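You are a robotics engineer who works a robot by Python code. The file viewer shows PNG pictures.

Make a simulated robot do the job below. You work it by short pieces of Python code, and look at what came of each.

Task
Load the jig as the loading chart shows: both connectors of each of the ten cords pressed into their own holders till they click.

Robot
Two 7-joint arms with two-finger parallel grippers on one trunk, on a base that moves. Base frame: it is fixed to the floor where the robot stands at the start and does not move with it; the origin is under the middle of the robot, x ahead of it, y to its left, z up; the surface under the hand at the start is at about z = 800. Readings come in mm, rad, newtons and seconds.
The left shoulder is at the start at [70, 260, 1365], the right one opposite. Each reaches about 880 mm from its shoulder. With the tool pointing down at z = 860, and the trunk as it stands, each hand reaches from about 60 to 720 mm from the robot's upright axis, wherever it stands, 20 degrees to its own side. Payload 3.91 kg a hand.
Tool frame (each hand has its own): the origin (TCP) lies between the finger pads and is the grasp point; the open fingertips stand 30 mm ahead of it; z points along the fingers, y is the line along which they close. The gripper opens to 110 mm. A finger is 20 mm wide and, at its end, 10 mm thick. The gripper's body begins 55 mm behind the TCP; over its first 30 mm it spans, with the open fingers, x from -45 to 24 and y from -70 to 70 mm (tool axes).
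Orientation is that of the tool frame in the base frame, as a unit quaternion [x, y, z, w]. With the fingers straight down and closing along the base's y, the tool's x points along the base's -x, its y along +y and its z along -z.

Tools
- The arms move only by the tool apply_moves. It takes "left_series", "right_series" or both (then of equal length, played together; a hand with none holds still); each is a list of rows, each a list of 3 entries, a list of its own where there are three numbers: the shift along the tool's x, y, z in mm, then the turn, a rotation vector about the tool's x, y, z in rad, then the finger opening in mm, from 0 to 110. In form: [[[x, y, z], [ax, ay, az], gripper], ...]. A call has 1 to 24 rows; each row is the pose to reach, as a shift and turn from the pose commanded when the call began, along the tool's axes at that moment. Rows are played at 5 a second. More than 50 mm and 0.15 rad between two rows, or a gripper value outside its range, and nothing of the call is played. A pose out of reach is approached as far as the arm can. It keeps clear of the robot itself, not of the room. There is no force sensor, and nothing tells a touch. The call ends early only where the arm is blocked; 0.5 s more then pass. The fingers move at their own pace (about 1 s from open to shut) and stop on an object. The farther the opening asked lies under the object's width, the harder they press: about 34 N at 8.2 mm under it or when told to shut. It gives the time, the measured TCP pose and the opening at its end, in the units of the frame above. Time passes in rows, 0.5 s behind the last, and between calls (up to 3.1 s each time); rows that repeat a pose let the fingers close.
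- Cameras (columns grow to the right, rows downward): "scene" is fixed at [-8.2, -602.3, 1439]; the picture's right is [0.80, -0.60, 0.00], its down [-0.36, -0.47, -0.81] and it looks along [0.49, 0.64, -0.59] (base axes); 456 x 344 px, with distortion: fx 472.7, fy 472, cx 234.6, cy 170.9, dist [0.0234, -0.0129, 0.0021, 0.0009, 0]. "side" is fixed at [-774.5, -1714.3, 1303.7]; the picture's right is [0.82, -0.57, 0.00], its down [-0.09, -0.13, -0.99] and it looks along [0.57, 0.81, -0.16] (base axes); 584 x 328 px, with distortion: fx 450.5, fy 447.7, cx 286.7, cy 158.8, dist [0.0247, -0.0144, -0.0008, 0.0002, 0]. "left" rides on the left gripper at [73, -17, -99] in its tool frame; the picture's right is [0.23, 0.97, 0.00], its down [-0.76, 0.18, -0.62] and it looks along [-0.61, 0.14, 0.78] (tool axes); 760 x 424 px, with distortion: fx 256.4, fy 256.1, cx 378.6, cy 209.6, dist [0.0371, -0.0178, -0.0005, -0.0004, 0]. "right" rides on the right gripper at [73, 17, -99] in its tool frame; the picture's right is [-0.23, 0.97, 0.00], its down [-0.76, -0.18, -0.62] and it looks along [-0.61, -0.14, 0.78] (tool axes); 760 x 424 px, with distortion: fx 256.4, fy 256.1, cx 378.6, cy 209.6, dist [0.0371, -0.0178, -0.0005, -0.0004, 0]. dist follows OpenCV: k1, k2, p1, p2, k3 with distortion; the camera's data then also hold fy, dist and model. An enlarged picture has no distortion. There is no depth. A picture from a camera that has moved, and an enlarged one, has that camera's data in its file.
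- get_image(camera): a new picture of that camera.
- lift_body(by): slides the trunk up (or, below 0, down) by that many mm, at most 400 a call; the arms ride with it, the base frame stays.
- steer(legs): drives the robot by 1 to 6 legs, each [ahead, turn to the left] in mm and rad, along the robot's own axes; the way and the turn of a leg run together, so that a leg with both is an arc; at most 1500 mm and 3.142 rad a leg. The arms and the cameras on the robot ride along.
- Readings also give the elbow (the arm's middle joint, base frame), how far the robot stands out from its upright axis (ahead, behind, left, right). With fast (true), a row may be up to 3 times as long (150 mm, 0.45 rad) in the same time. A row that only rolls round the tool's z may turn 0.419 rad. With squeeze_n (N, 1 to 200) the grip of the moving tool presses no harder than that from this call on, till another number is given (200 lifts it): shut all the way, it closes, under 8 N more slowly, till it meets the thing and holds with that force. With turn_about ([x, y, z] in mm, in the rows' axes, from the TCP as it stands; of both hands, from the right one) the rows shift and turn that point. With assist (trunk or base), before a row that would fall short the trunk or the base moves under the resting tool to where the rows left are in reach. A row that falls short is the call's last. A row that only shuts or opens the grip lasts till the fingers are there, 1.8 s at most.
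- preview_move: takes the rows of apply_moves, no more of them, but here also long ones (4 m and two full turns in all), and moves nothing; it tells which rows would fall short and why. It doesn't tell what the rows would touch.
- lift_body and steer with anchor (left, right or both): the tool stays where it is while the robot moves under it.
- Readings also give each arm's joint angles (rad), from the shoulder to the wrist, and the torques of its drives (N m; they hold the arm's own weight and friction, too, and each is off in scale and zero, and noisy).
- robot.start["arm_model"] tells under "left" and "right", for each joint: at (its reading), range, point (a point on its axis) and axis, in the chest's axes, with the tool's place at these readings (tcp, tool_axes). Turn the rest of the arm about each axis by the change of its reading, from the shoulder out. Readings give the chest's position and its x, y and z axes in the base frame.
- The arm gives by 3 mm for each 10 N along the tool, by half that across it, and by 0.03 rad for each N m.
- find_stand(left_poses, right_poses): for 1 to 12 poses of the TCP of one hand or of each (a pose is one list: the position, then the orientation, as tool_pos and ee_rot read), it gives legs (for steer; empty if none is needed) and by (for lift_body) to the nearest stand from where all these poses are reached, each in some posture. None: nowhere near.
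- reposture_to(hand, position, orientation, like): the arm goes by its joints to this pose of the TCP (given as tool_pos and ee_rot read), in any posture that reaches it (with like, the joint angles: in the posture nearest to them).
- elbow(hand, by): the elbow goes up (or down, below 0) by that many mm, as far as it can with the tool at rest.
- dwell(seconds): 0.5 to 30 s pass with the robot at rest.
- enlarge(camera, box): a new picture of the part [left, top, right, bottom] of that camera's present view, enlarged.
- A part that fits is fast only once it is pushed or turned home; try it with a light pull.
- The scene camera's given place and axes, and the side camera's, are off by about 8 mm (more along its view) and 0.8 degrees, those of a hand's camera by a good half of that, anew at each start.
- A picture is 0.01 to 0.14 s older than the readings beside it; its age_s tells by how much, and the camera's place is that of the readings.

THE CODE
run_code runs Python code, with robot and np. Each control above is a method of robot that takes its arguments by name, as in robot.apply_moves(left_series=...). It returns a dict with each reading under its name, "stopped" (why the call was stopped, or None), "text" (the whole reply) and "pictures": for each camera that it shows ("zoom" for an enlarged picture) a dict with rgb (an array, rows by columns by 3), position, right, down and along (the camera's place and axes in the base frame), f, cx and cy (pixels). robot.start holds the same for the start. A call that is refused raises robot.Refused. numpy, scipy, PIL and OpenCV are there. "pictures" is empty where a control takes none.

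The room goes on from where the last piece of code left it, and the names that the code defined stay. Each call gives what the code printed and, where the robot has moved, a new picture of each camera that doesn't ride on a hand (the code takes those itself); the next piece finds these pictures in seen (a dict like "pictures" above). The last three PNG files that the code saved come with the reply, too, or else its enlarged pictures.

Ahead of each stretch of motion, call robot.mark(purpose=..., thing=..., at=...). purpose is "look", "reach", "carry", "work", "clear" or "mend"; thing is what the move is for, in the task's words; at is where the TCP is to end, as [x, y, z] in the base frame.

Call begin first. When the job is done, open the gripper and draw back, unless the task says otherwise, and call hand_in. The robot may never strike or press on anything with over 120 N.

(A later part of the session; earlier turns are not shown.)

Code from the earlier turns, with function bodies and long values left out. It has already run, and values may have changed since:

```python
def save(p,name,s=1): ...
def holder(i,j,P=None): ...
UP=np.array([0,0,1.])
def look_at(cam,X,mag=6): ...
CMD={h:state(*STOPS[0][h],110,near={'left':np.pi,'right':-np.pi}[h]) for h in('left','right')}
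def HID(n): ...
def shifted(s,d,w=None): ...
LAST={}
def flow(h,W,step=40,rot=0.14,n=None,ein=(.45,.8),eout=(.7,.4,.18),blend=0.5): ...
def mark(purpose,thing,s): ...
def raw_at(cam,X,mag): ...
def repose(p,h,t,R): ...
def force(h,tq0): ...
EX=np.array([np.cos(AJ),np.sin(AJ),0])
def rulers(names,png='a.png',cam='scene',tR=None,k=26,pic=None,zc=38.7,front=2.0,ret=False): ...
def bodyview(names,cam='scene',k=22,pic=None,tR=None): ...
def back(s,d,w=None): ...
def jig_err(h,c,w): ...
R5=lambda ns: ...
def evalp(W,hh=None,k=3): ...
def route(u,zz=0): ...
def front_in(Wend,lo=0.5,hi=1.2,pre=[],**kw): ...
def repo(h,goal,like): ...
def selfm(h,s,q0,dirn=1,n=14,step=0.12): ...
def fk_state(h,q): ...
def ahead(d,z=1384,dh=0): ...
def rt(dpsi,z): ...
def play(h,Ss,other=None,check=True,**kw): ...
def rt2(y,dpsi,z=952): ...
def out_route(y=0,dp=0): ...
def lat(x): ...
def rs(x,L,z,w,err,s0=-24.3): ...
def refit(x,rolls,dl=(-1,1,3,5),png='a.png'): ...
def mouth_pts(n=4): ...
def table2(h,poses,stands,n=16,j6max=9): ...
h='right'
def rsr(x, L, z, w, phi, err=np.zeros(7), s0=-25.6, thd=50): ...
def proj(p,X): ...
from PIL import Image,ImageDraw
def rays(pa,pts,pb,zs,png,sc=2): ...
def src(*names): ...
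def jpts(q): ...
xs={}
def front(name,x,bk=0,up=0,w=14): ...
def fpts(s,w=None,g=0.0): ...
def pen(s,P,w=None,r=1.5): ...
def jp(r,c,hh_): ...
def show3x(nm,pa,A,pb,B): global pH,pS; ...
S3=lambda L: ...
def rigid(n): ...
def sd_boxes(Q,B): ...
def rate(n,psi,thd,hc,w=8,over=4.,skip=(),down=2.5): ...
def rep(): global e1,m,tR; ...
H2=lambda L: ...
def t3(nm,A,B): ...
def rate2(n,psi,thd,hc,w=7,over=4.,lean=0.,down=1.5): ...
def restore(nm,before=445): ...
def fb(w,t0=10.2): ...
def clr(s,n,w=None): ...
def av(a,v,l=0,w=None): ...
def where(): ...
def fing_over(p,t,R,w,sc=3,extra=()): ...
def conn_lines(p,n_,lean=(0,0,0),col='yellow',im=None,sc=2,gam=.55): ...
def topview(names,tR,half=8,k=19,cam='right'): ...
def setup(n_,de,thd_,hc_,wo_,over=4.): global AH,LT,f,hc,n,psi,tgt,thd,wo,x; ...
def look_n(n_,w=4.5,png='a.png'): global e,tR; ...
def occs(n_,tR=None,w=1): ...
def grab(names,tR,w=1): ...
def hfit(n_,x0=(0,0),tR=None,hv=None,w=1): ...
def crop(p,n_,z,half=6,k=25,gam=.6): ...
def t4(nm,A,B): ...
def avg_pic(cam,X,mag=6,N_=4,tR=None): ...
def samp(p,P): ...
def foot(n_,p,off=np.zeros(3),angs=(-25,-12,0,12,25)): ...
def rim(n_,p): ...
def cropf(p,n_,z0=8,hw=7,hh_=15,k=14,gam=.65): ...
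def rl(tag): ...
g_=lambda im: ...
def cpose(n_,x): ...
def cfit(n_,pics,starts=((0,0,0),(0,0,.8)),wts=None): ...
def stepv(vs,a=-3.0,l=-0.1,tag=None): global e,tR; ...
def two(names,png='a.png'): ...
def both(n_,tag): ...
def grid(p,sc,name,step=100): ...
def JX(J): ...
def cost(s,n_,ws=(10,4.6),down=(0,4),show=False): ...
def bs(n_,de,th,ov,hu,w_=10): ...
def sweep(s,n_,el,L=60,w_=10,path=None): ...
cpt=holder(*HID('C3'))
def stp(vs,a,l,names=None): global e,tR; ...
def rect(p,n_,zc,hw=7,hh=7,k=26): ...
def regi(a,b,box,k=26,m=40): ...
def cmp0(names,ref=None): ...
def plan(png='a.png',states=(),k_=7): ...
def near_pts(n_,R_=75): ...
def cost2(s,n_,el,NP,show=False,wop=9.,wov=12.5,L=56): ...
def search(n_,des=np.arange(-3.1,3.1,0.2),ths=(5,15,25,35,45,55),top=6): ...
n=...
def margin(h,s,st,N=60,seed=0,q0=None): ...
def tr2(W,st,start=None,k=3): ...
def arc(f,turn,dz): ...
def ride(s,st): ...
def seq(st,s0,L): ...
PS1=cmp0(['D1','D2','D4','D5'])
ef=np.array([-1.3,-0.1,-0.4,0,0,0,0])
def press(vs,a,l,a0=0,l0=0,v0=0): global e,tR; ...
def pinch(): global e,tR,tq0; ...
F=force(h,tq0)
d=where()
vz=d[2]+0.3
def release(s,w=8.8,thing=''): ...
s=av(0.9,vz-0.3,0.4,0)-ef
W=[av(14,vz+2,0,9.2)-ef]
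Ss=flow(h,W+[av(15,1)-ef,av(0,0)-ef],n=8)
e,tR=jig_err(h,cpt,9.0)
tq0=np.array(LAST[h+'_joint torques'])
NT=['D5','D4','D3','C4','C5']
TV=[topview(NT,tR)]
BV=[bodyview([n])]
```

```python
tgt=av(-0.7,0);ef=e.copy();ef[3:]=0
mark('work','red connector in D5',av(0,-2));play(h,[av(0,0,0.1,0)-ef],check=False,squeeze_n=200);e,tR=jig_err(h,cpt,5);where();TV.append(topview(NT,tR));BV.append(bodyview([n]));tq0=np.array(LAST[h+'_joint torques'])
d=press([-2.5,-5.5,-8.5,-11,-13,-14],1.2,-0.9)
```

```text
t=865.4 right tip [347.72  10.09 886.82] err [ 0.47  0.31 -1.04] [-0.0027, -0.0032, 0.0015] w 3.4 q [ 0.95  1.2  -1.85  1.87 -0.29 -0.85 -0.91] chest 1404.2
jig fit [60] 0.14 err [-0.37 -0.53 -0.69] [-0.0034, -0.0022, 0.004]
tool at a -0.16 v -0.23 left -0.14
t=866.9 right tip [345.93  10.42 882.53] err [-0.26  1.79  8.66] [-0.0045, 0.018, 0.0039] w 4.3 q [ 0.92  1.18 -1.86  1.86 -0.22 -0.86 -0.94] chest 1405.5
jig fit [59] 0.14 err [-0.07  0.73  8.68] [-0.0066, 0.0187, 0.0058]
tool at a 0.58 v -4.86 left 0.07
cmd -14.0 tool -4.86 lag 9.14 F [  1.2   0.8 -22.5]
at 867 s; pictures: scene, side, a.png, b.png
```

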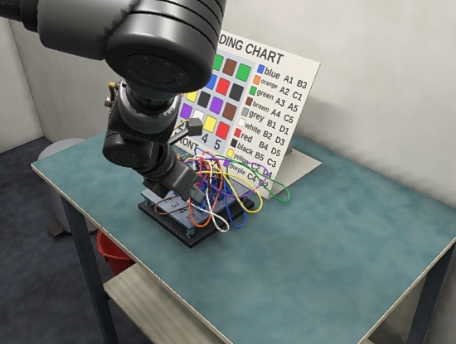

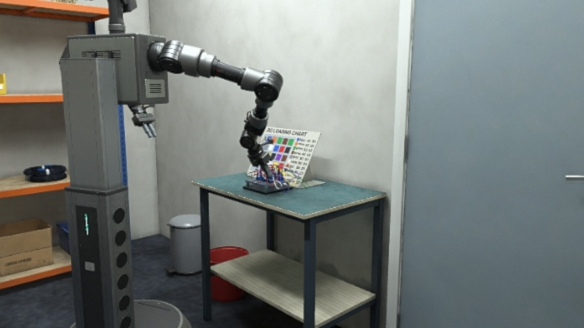

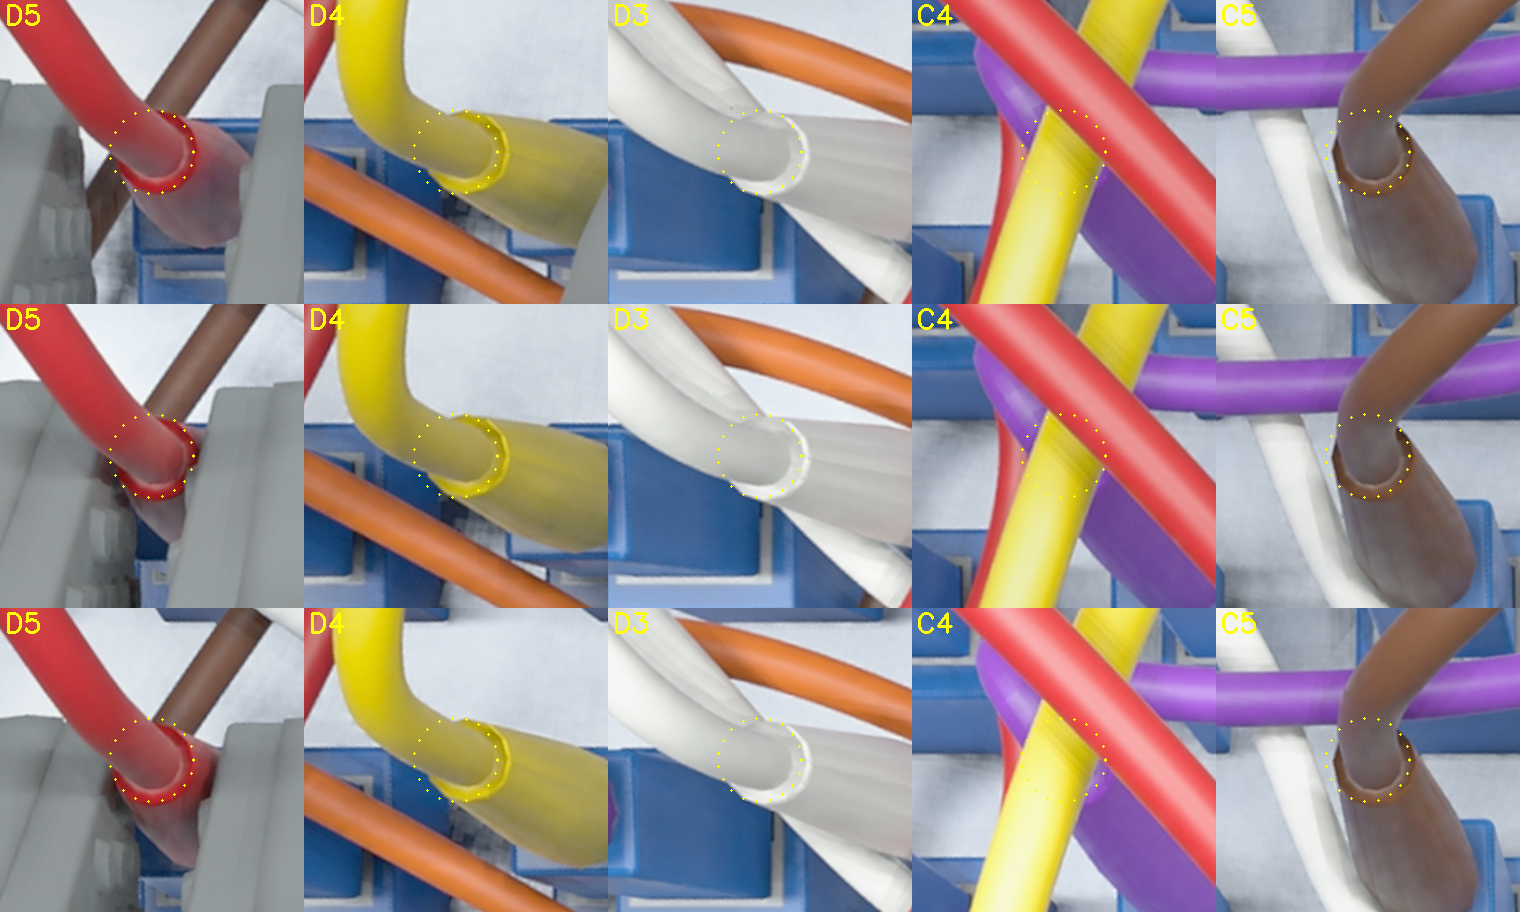

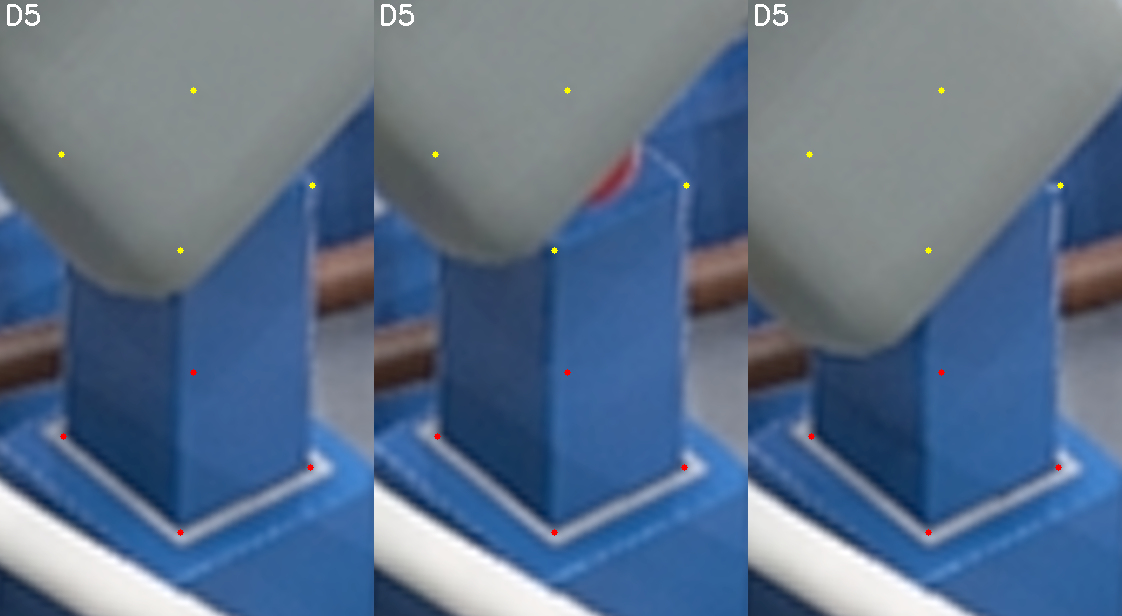

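```python
play(h,[av(1.0,-15.5,-.9,0)-ef,av(1.0,-16,-.9,0)-ef],check=False);F=force(h,tq0);e,tR=jig_err(h,cpt,5);d=where();print(F);BV.append(bodyview([n]))
vz=d[2]+0.1
press([-13,-10,vz-2,vz],0.8,0.2,a0=1.0,l0=-.9,v0=-16)
```

```text
t=867.6 right tip [347.31  10.46 881.61] err [0.92 1.8  9.75] [-0.0084, 0.0206, 0.0019] w 4.6 q [ 0.92  1.18 -1.86  1.85 -0.22 -0.86 -0.95] chest 1405.5
jig fit [58] 0.11 err [-0.57  0.93  9.39] [-0.008, 0.0211, 0.0035]
tool at a 0.86 v -6.15 left 0.33
[  0.42   1.89 -22.72]
t=868.8 right tip [346.84  11.29 881.21] err [ 0.4   1.51 -0.61] [-0.0009, -0.0029, 0.0062] w 4.1 q [ 0.93  1.19 -1.85  1.86 -0.26 -0.85 -0.92] chest 1405.0
jig fit [60] 0.13 err [-0.43 -0.45 -0.52] [-0.0016, -0.0023, 0.0074]
tool at a 0.70 v -6.12 left 0.05
cmd -6.1 tool -6.12 lag -0.06 F [-1.4 -2.3  1.7]
at 869 s; pictures: scene, side, a.png, b.png
```

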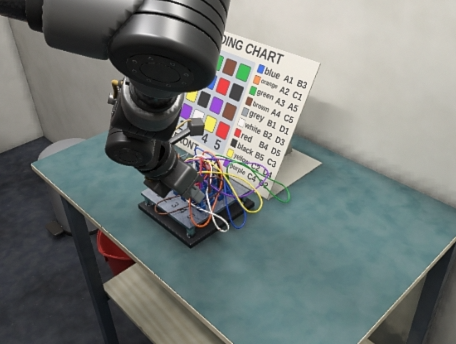

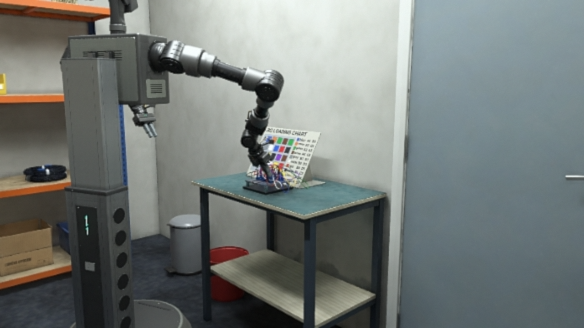

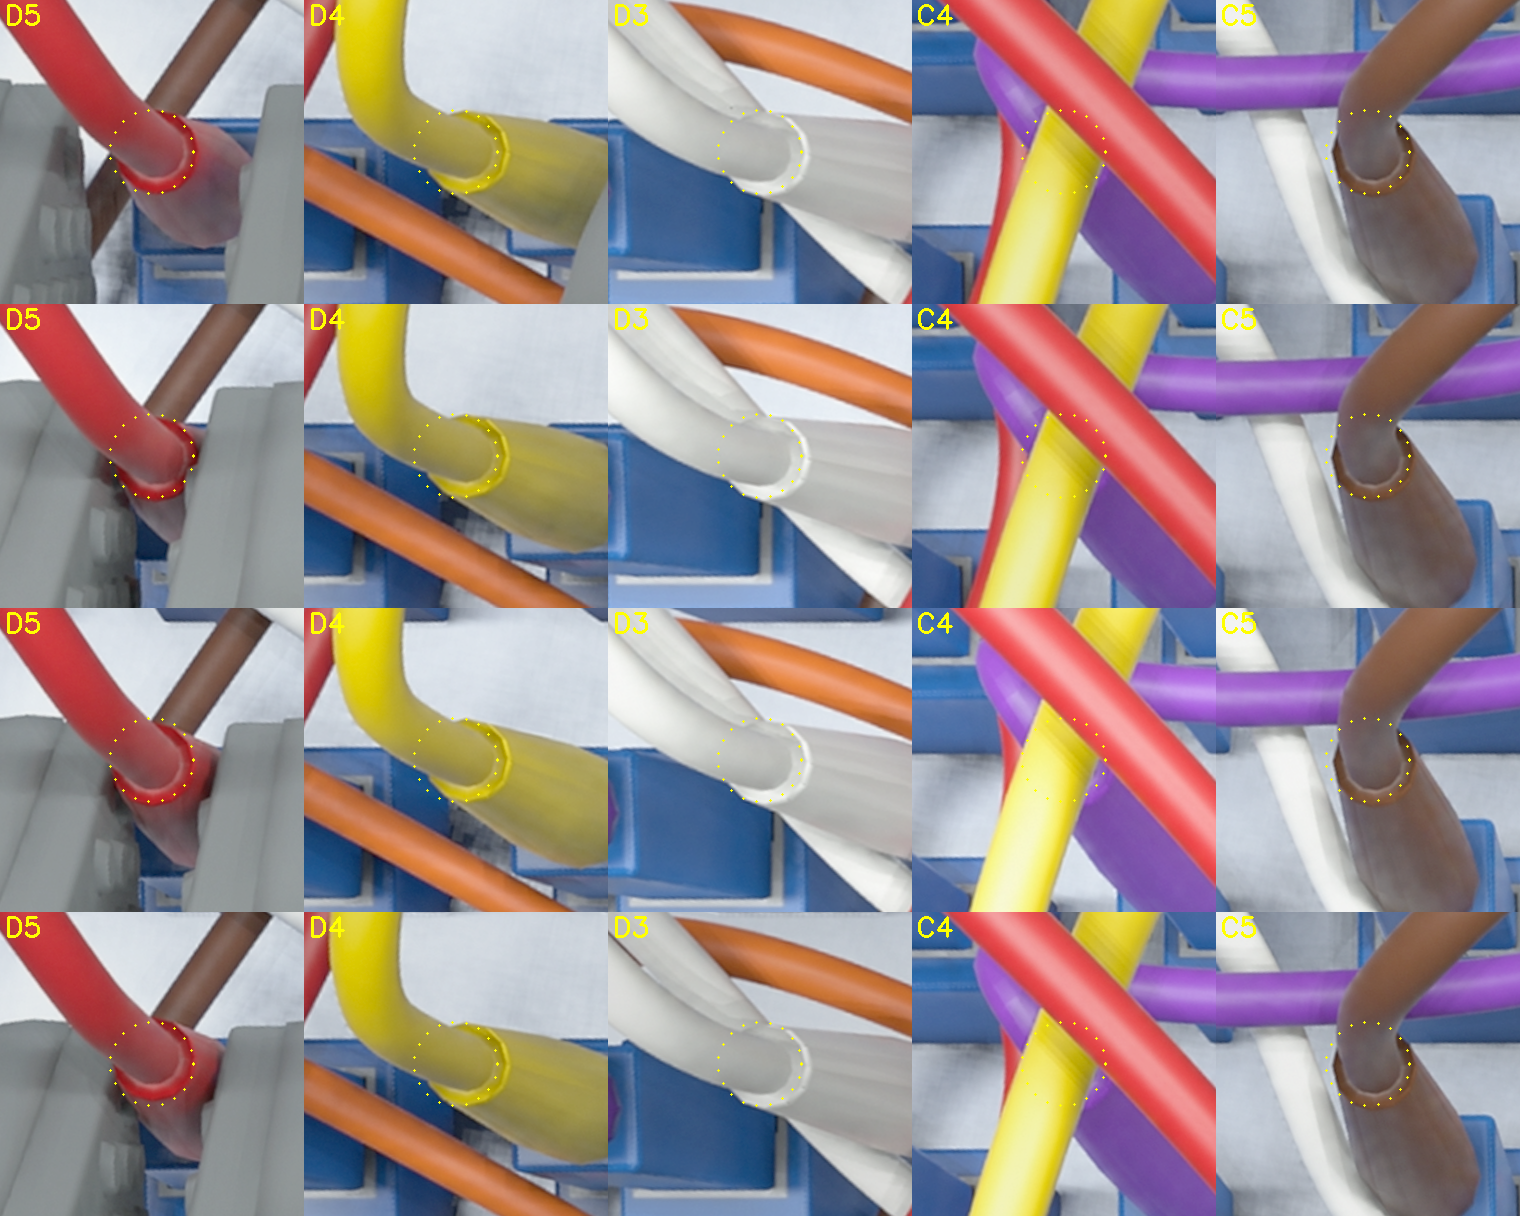

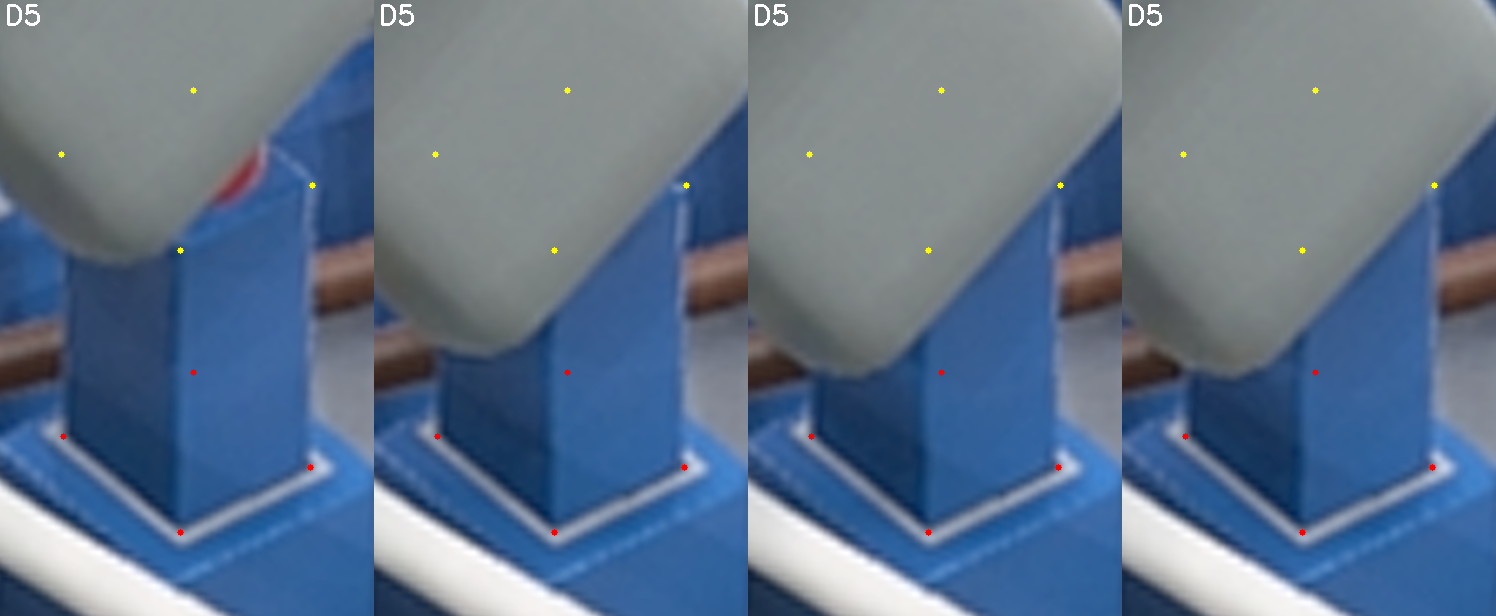

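```python
s=av(0.8,vz-0.1,0.2,0)-ef;mark('clear','red connector in D5',av(15,0));release(s,9.2)
e,tR=jig_err(h,cpt,9.2)
W0=[av(15,vz+3,0,9.2)-ef,av(30,30,-15,9.2)-ef]
sB=bs('B5',2.0,32,3.5,33.5,9.2);pre=back(sB,72)
mid=(W0[-1]+pre)/2+np.array([-5,-25,25,0,-.1,0,0])
Ss=evalp(W0+[mid,pre]);print(pre,[clr(s,'B5')[1] for s in Ss if clr(s,'B5')[1]])
```

```text
t=869.9 right tip [346.34   8.34 882.15] err [-0.11 -1.43  0.43] [0.001, -0.0051, 0.0034] w 5.2 q [ 0.93  1.19 -1.85  1.86 -0.27 -0.84 -0.92] chest 1405.2
t=870.9 right tip [346.63   8.26 881.93] err [ 0.19 -1.51  0.22] [0.0012, -0.0059, 0.0029] w 8.8 q [ 0.93  1.19 -1.85  1.86 -0.27 -0.84 -0.92] chest 1405.2
jig fit [62] 0.18 err [-0.5  -0.91 -0.48] [-0.0005, -0.005, 0.0038]
18 ok q3 max -1.82 j5 min -0.82 j6 min -0.89 j2 min 0.94 end [ 1.36  0.94 -2.25  0.79 -0.73  1.01 -3.  ]
[[ 0.92  1.22 -1.86  1.92 -0.25 -0.89 -0.94]
 [ 0.99  1.4  -1.86  1.96 -0.22 -0.59 -1.31]
 [ 1.08  1.46 -1.84  1.82 -0.34 -0.19 -1.69]
 [ 1.15  1.41 -1.82  1.6  -0.5   0.17 -2.09]
 [ 1.24  1.27 -1.87  1.29 -0.68  0.51 -2.55]
 [ 1.33  1.01 -2.1   0.86 -0.82  0.89 -3.  ]]
dq [0.04 0.1  0.11 0.16 0.06 0.14 0.17] chart 103 jig [[130, 108, 161], [205, 159, 253]]
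[420.85 -20.13 948.77   2.13   0.56   0.     9.2 ] []
at 871 s; pictures: scene, side, 8498_zoom.png
```

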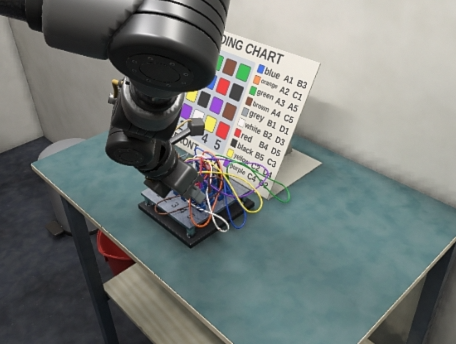

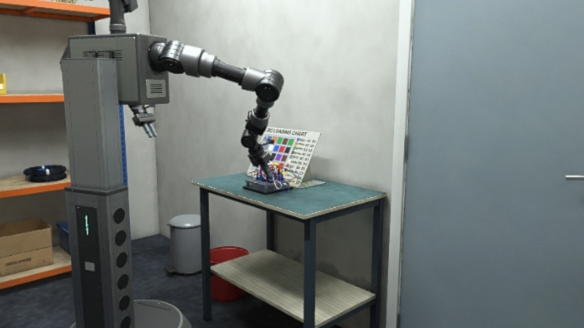

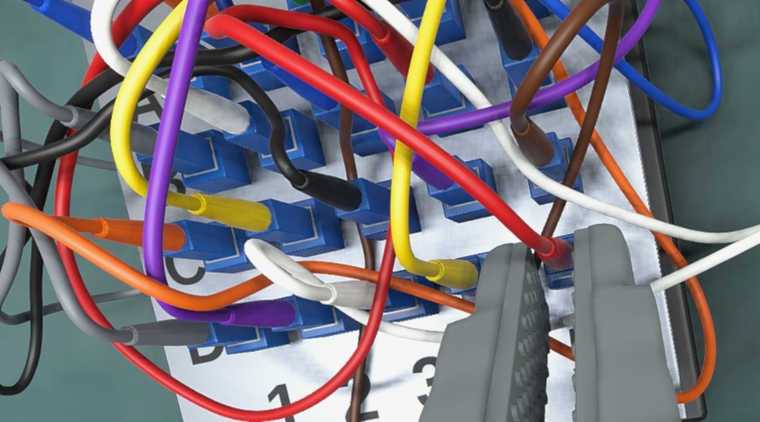

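```python
sB=bs('B5',1.7,32,3.5,33.5,9.2);pre=back(sB,75)
mid=(W0[-1]+pre)/2+np.array([-5,-22,22,0,-.05,0,0])
Ss=evalp(W0+[mid,pre],k=0);print([clr(s,'B5')[1] for s in Ss if clr(s,'B5')[1]])
Ss=flow(h,W0+[mid,pre],ein=(.12,.3,.6));print(np.round([s[:3] for s in Ss[:4]],1))
mark('reach','black connector in B5',pre);play(h,Ss,squeeze_n=200)
e,tR=jig_err(h,cpt,9.2)
pH=repose(raw_at(h,holder(*HID('B5'))+35*UP+15*EX,2.4),h,*tR);save(pH,'a.png',2)
Image.fromarray(np.vstack([topview(['A1','A2','A3','A4','A5'],tR),topview(['B1','B2','B3','B4','B5'],tR),topview(['C1','C2','C3','C4','C5'],tR),topview(['D1','D2','D3','D4','D5'],tR)])).save('b.png');print(pH['position'])
```

```text
16 ok q3 max -1.82 j5 min -0.71 j6 min -0.89 j2 min 1.16 end [ 1.28  1.16 -1.96  1.08 -0.71  0.71 -2.73]
dq [0.04 0.08 0.04 0.12 0.07 0.14 0.17] chart 138 jig [[130, 108, 161], [206, 159, 253]]
[]
[[341.9   9.1 882.8]
 [332.8   5.6 889.2]
 [324.4  -4.3 908.1]
 [327.7 -13.3 922.3]]
t=874.7 right tip [409.17 -26.14 951.23] err [-0.25  0.65 -0.08] [-0.0008, 0.0066, 0.0038] w 9.9 q [ 1.29  1.16 -1.98  1.09 -0.7   0.72 -2.72] chest 1405.3
jig fit [39] 0.19 err [ 0.08 -0.89 -0.62] [-0.001, 0.0051, 0.0039]
[ 429.69  -34.21 1092.06]
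at 875 s; pictures: scene, side, a.png, b.png
```

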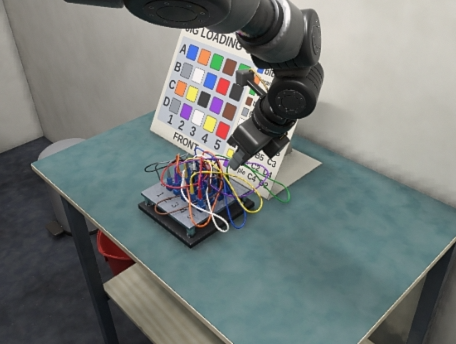

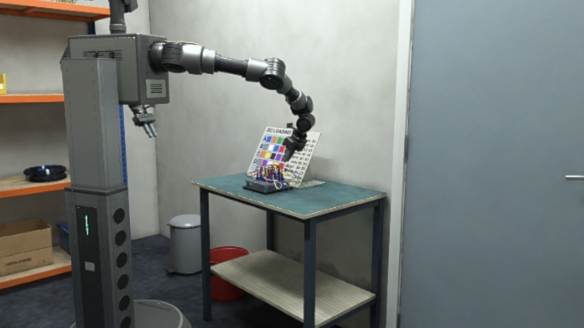

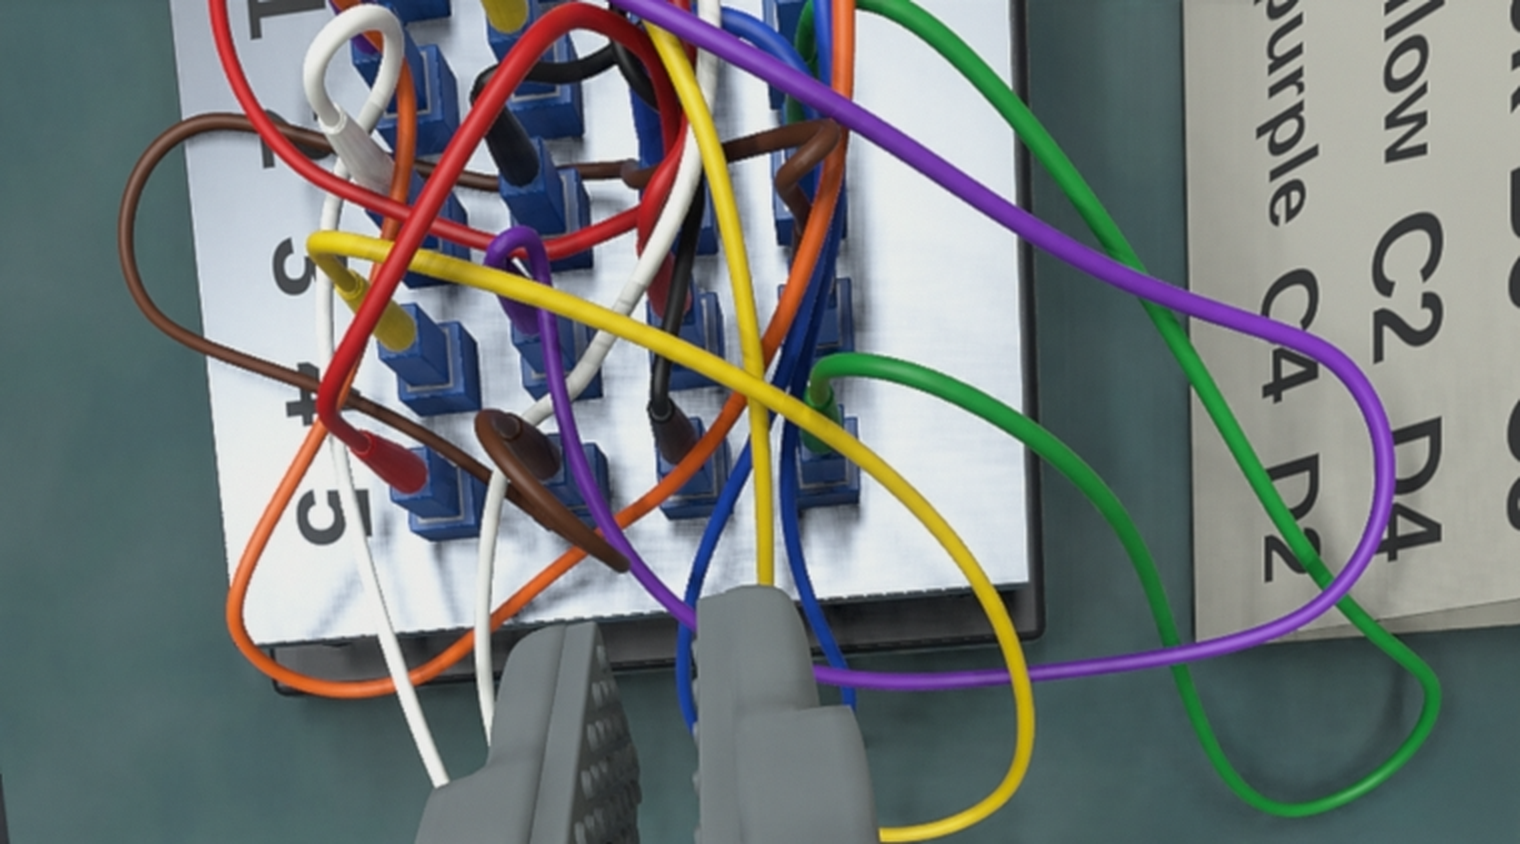

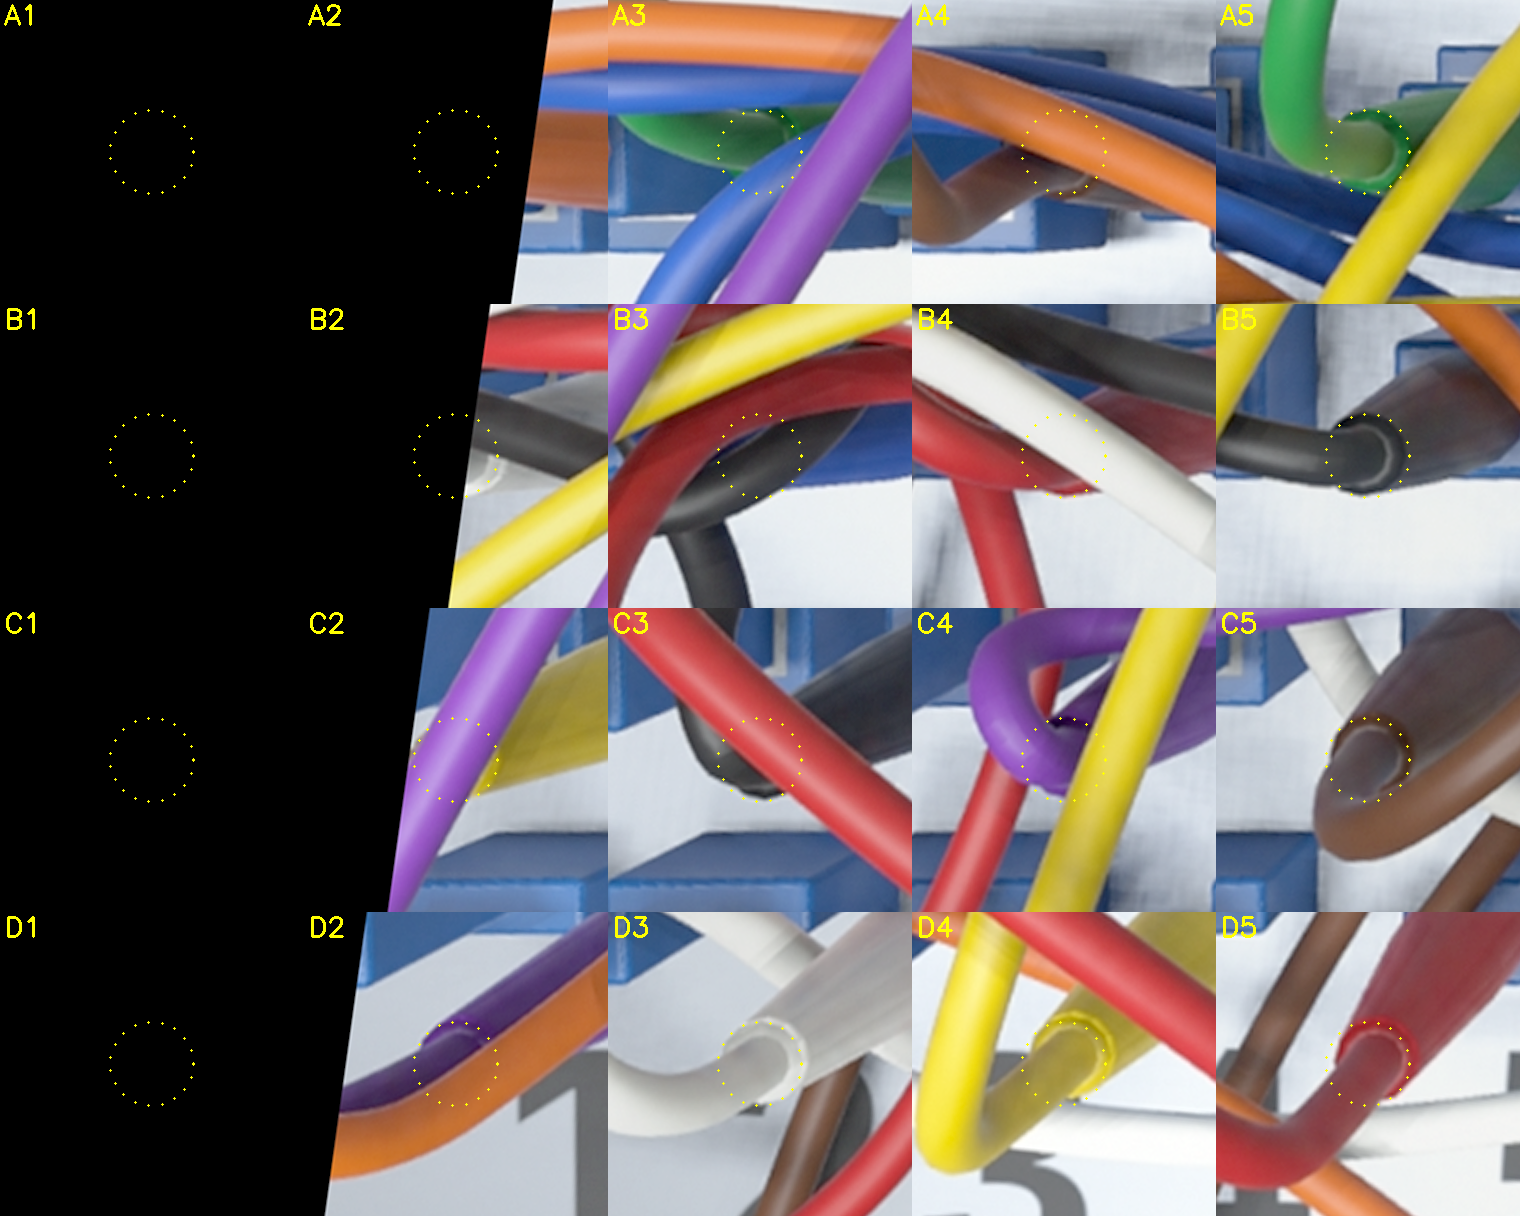

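```python
cmp0(['D1','D4','D5'],PS1|{'D1':PS1['D1']});cmp0(['A5','B5','C5'])
Image.fromarray(np.vstack([g_(rulers(['D1','D2','D3','D4','D5'],ret=True)),g_(rulers(['A3','A5','B5','C5','C4'],ret=True)),g_(rulers(['A3','A5','B5','C5','D5'],cam='side',ret=True))])).save('a.png')
Image.fromarray(g_(bodyview(['A5','B5','C5','D5']))).save('b.png')
pS=look_at('scene',holder(*HID('A5'))+30*UP,mag=3.2);save(pS,'c.png',3)
src('show3r');src('jigc');src('JX');src('bodyview')
```

```text
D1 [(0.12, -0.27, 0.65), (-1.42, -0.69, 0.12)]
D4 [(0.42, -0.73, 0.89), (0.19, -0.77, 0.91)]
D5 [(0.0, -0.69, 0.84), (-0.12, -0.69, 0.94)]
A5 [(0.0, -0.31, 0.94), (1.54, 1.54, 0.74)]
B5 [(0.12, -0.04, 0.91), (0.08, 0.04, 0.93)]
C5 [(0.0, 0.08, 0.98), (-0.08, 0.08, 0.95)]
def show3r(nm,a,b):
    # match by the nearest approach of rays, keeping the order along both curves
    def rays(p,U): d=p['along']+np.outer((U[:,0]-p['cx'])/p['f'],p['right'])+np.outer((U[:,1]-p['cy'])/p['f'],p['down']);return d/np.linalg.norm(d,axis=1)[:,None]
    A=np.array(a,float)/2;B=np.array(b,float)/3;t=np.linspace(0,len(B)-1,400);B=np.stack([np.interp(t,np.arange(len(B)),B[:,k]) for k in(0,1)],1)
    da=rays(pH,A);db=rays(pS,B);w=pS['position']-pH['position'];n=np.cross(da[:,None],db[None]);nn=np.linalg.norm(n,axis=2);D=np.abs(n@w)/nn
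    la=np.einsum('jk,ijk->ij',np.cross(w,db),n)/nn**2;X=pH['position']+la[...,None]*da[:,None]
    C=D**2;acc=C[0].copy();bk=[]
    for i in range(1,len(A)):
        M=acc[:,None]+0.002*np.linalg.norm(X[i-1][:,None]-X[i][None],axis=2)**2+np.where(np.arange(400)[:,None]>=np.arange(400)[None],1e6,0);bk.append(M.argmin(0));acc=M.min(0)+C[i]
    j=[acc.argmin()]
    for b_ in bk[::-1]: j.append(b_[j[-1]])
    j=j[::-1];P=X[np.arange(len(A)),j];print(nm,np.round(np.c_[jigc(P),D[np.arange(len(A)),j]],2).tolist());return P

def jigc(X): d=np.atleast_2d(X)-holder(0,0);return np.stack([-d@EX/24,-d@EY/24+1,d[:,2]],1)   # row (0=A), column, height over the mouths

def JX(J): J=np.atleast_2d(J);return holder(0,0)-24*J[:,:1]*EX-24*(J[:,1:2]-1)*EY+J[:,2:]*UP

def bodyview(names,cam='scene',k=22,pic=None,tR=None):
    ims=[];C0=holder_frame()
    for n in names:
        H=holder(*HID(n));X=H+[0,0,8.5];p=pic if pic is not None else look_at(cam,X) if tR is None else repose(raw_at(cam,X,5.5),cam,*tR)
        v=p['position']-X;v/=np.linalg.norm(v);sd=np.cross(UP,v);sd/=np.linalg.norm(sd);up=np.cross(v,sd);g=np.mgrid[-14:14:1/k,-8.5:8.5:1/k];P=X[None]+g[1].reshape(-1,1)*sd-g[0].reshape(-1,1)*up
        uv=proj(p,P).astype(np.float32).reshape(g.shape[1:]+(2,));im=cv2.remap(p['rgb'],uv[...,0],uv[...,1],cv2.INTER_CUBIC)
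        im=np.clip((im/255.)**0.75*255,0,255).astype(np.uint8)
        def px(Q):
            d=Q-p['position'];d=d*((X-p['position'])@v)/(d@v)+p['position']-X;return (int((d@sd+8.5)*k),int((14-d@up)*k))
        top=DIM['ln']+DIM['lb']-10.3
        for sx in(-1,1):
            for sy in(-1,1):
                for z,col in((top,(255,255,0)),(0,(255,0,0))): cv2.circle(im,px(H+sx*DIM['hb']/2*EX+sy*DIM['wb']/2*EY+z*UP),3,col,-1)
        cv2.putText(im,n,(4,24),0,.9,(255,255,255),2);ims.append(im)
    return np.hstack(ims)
at 875 s; pictures: a.png, b.png, c.png
```

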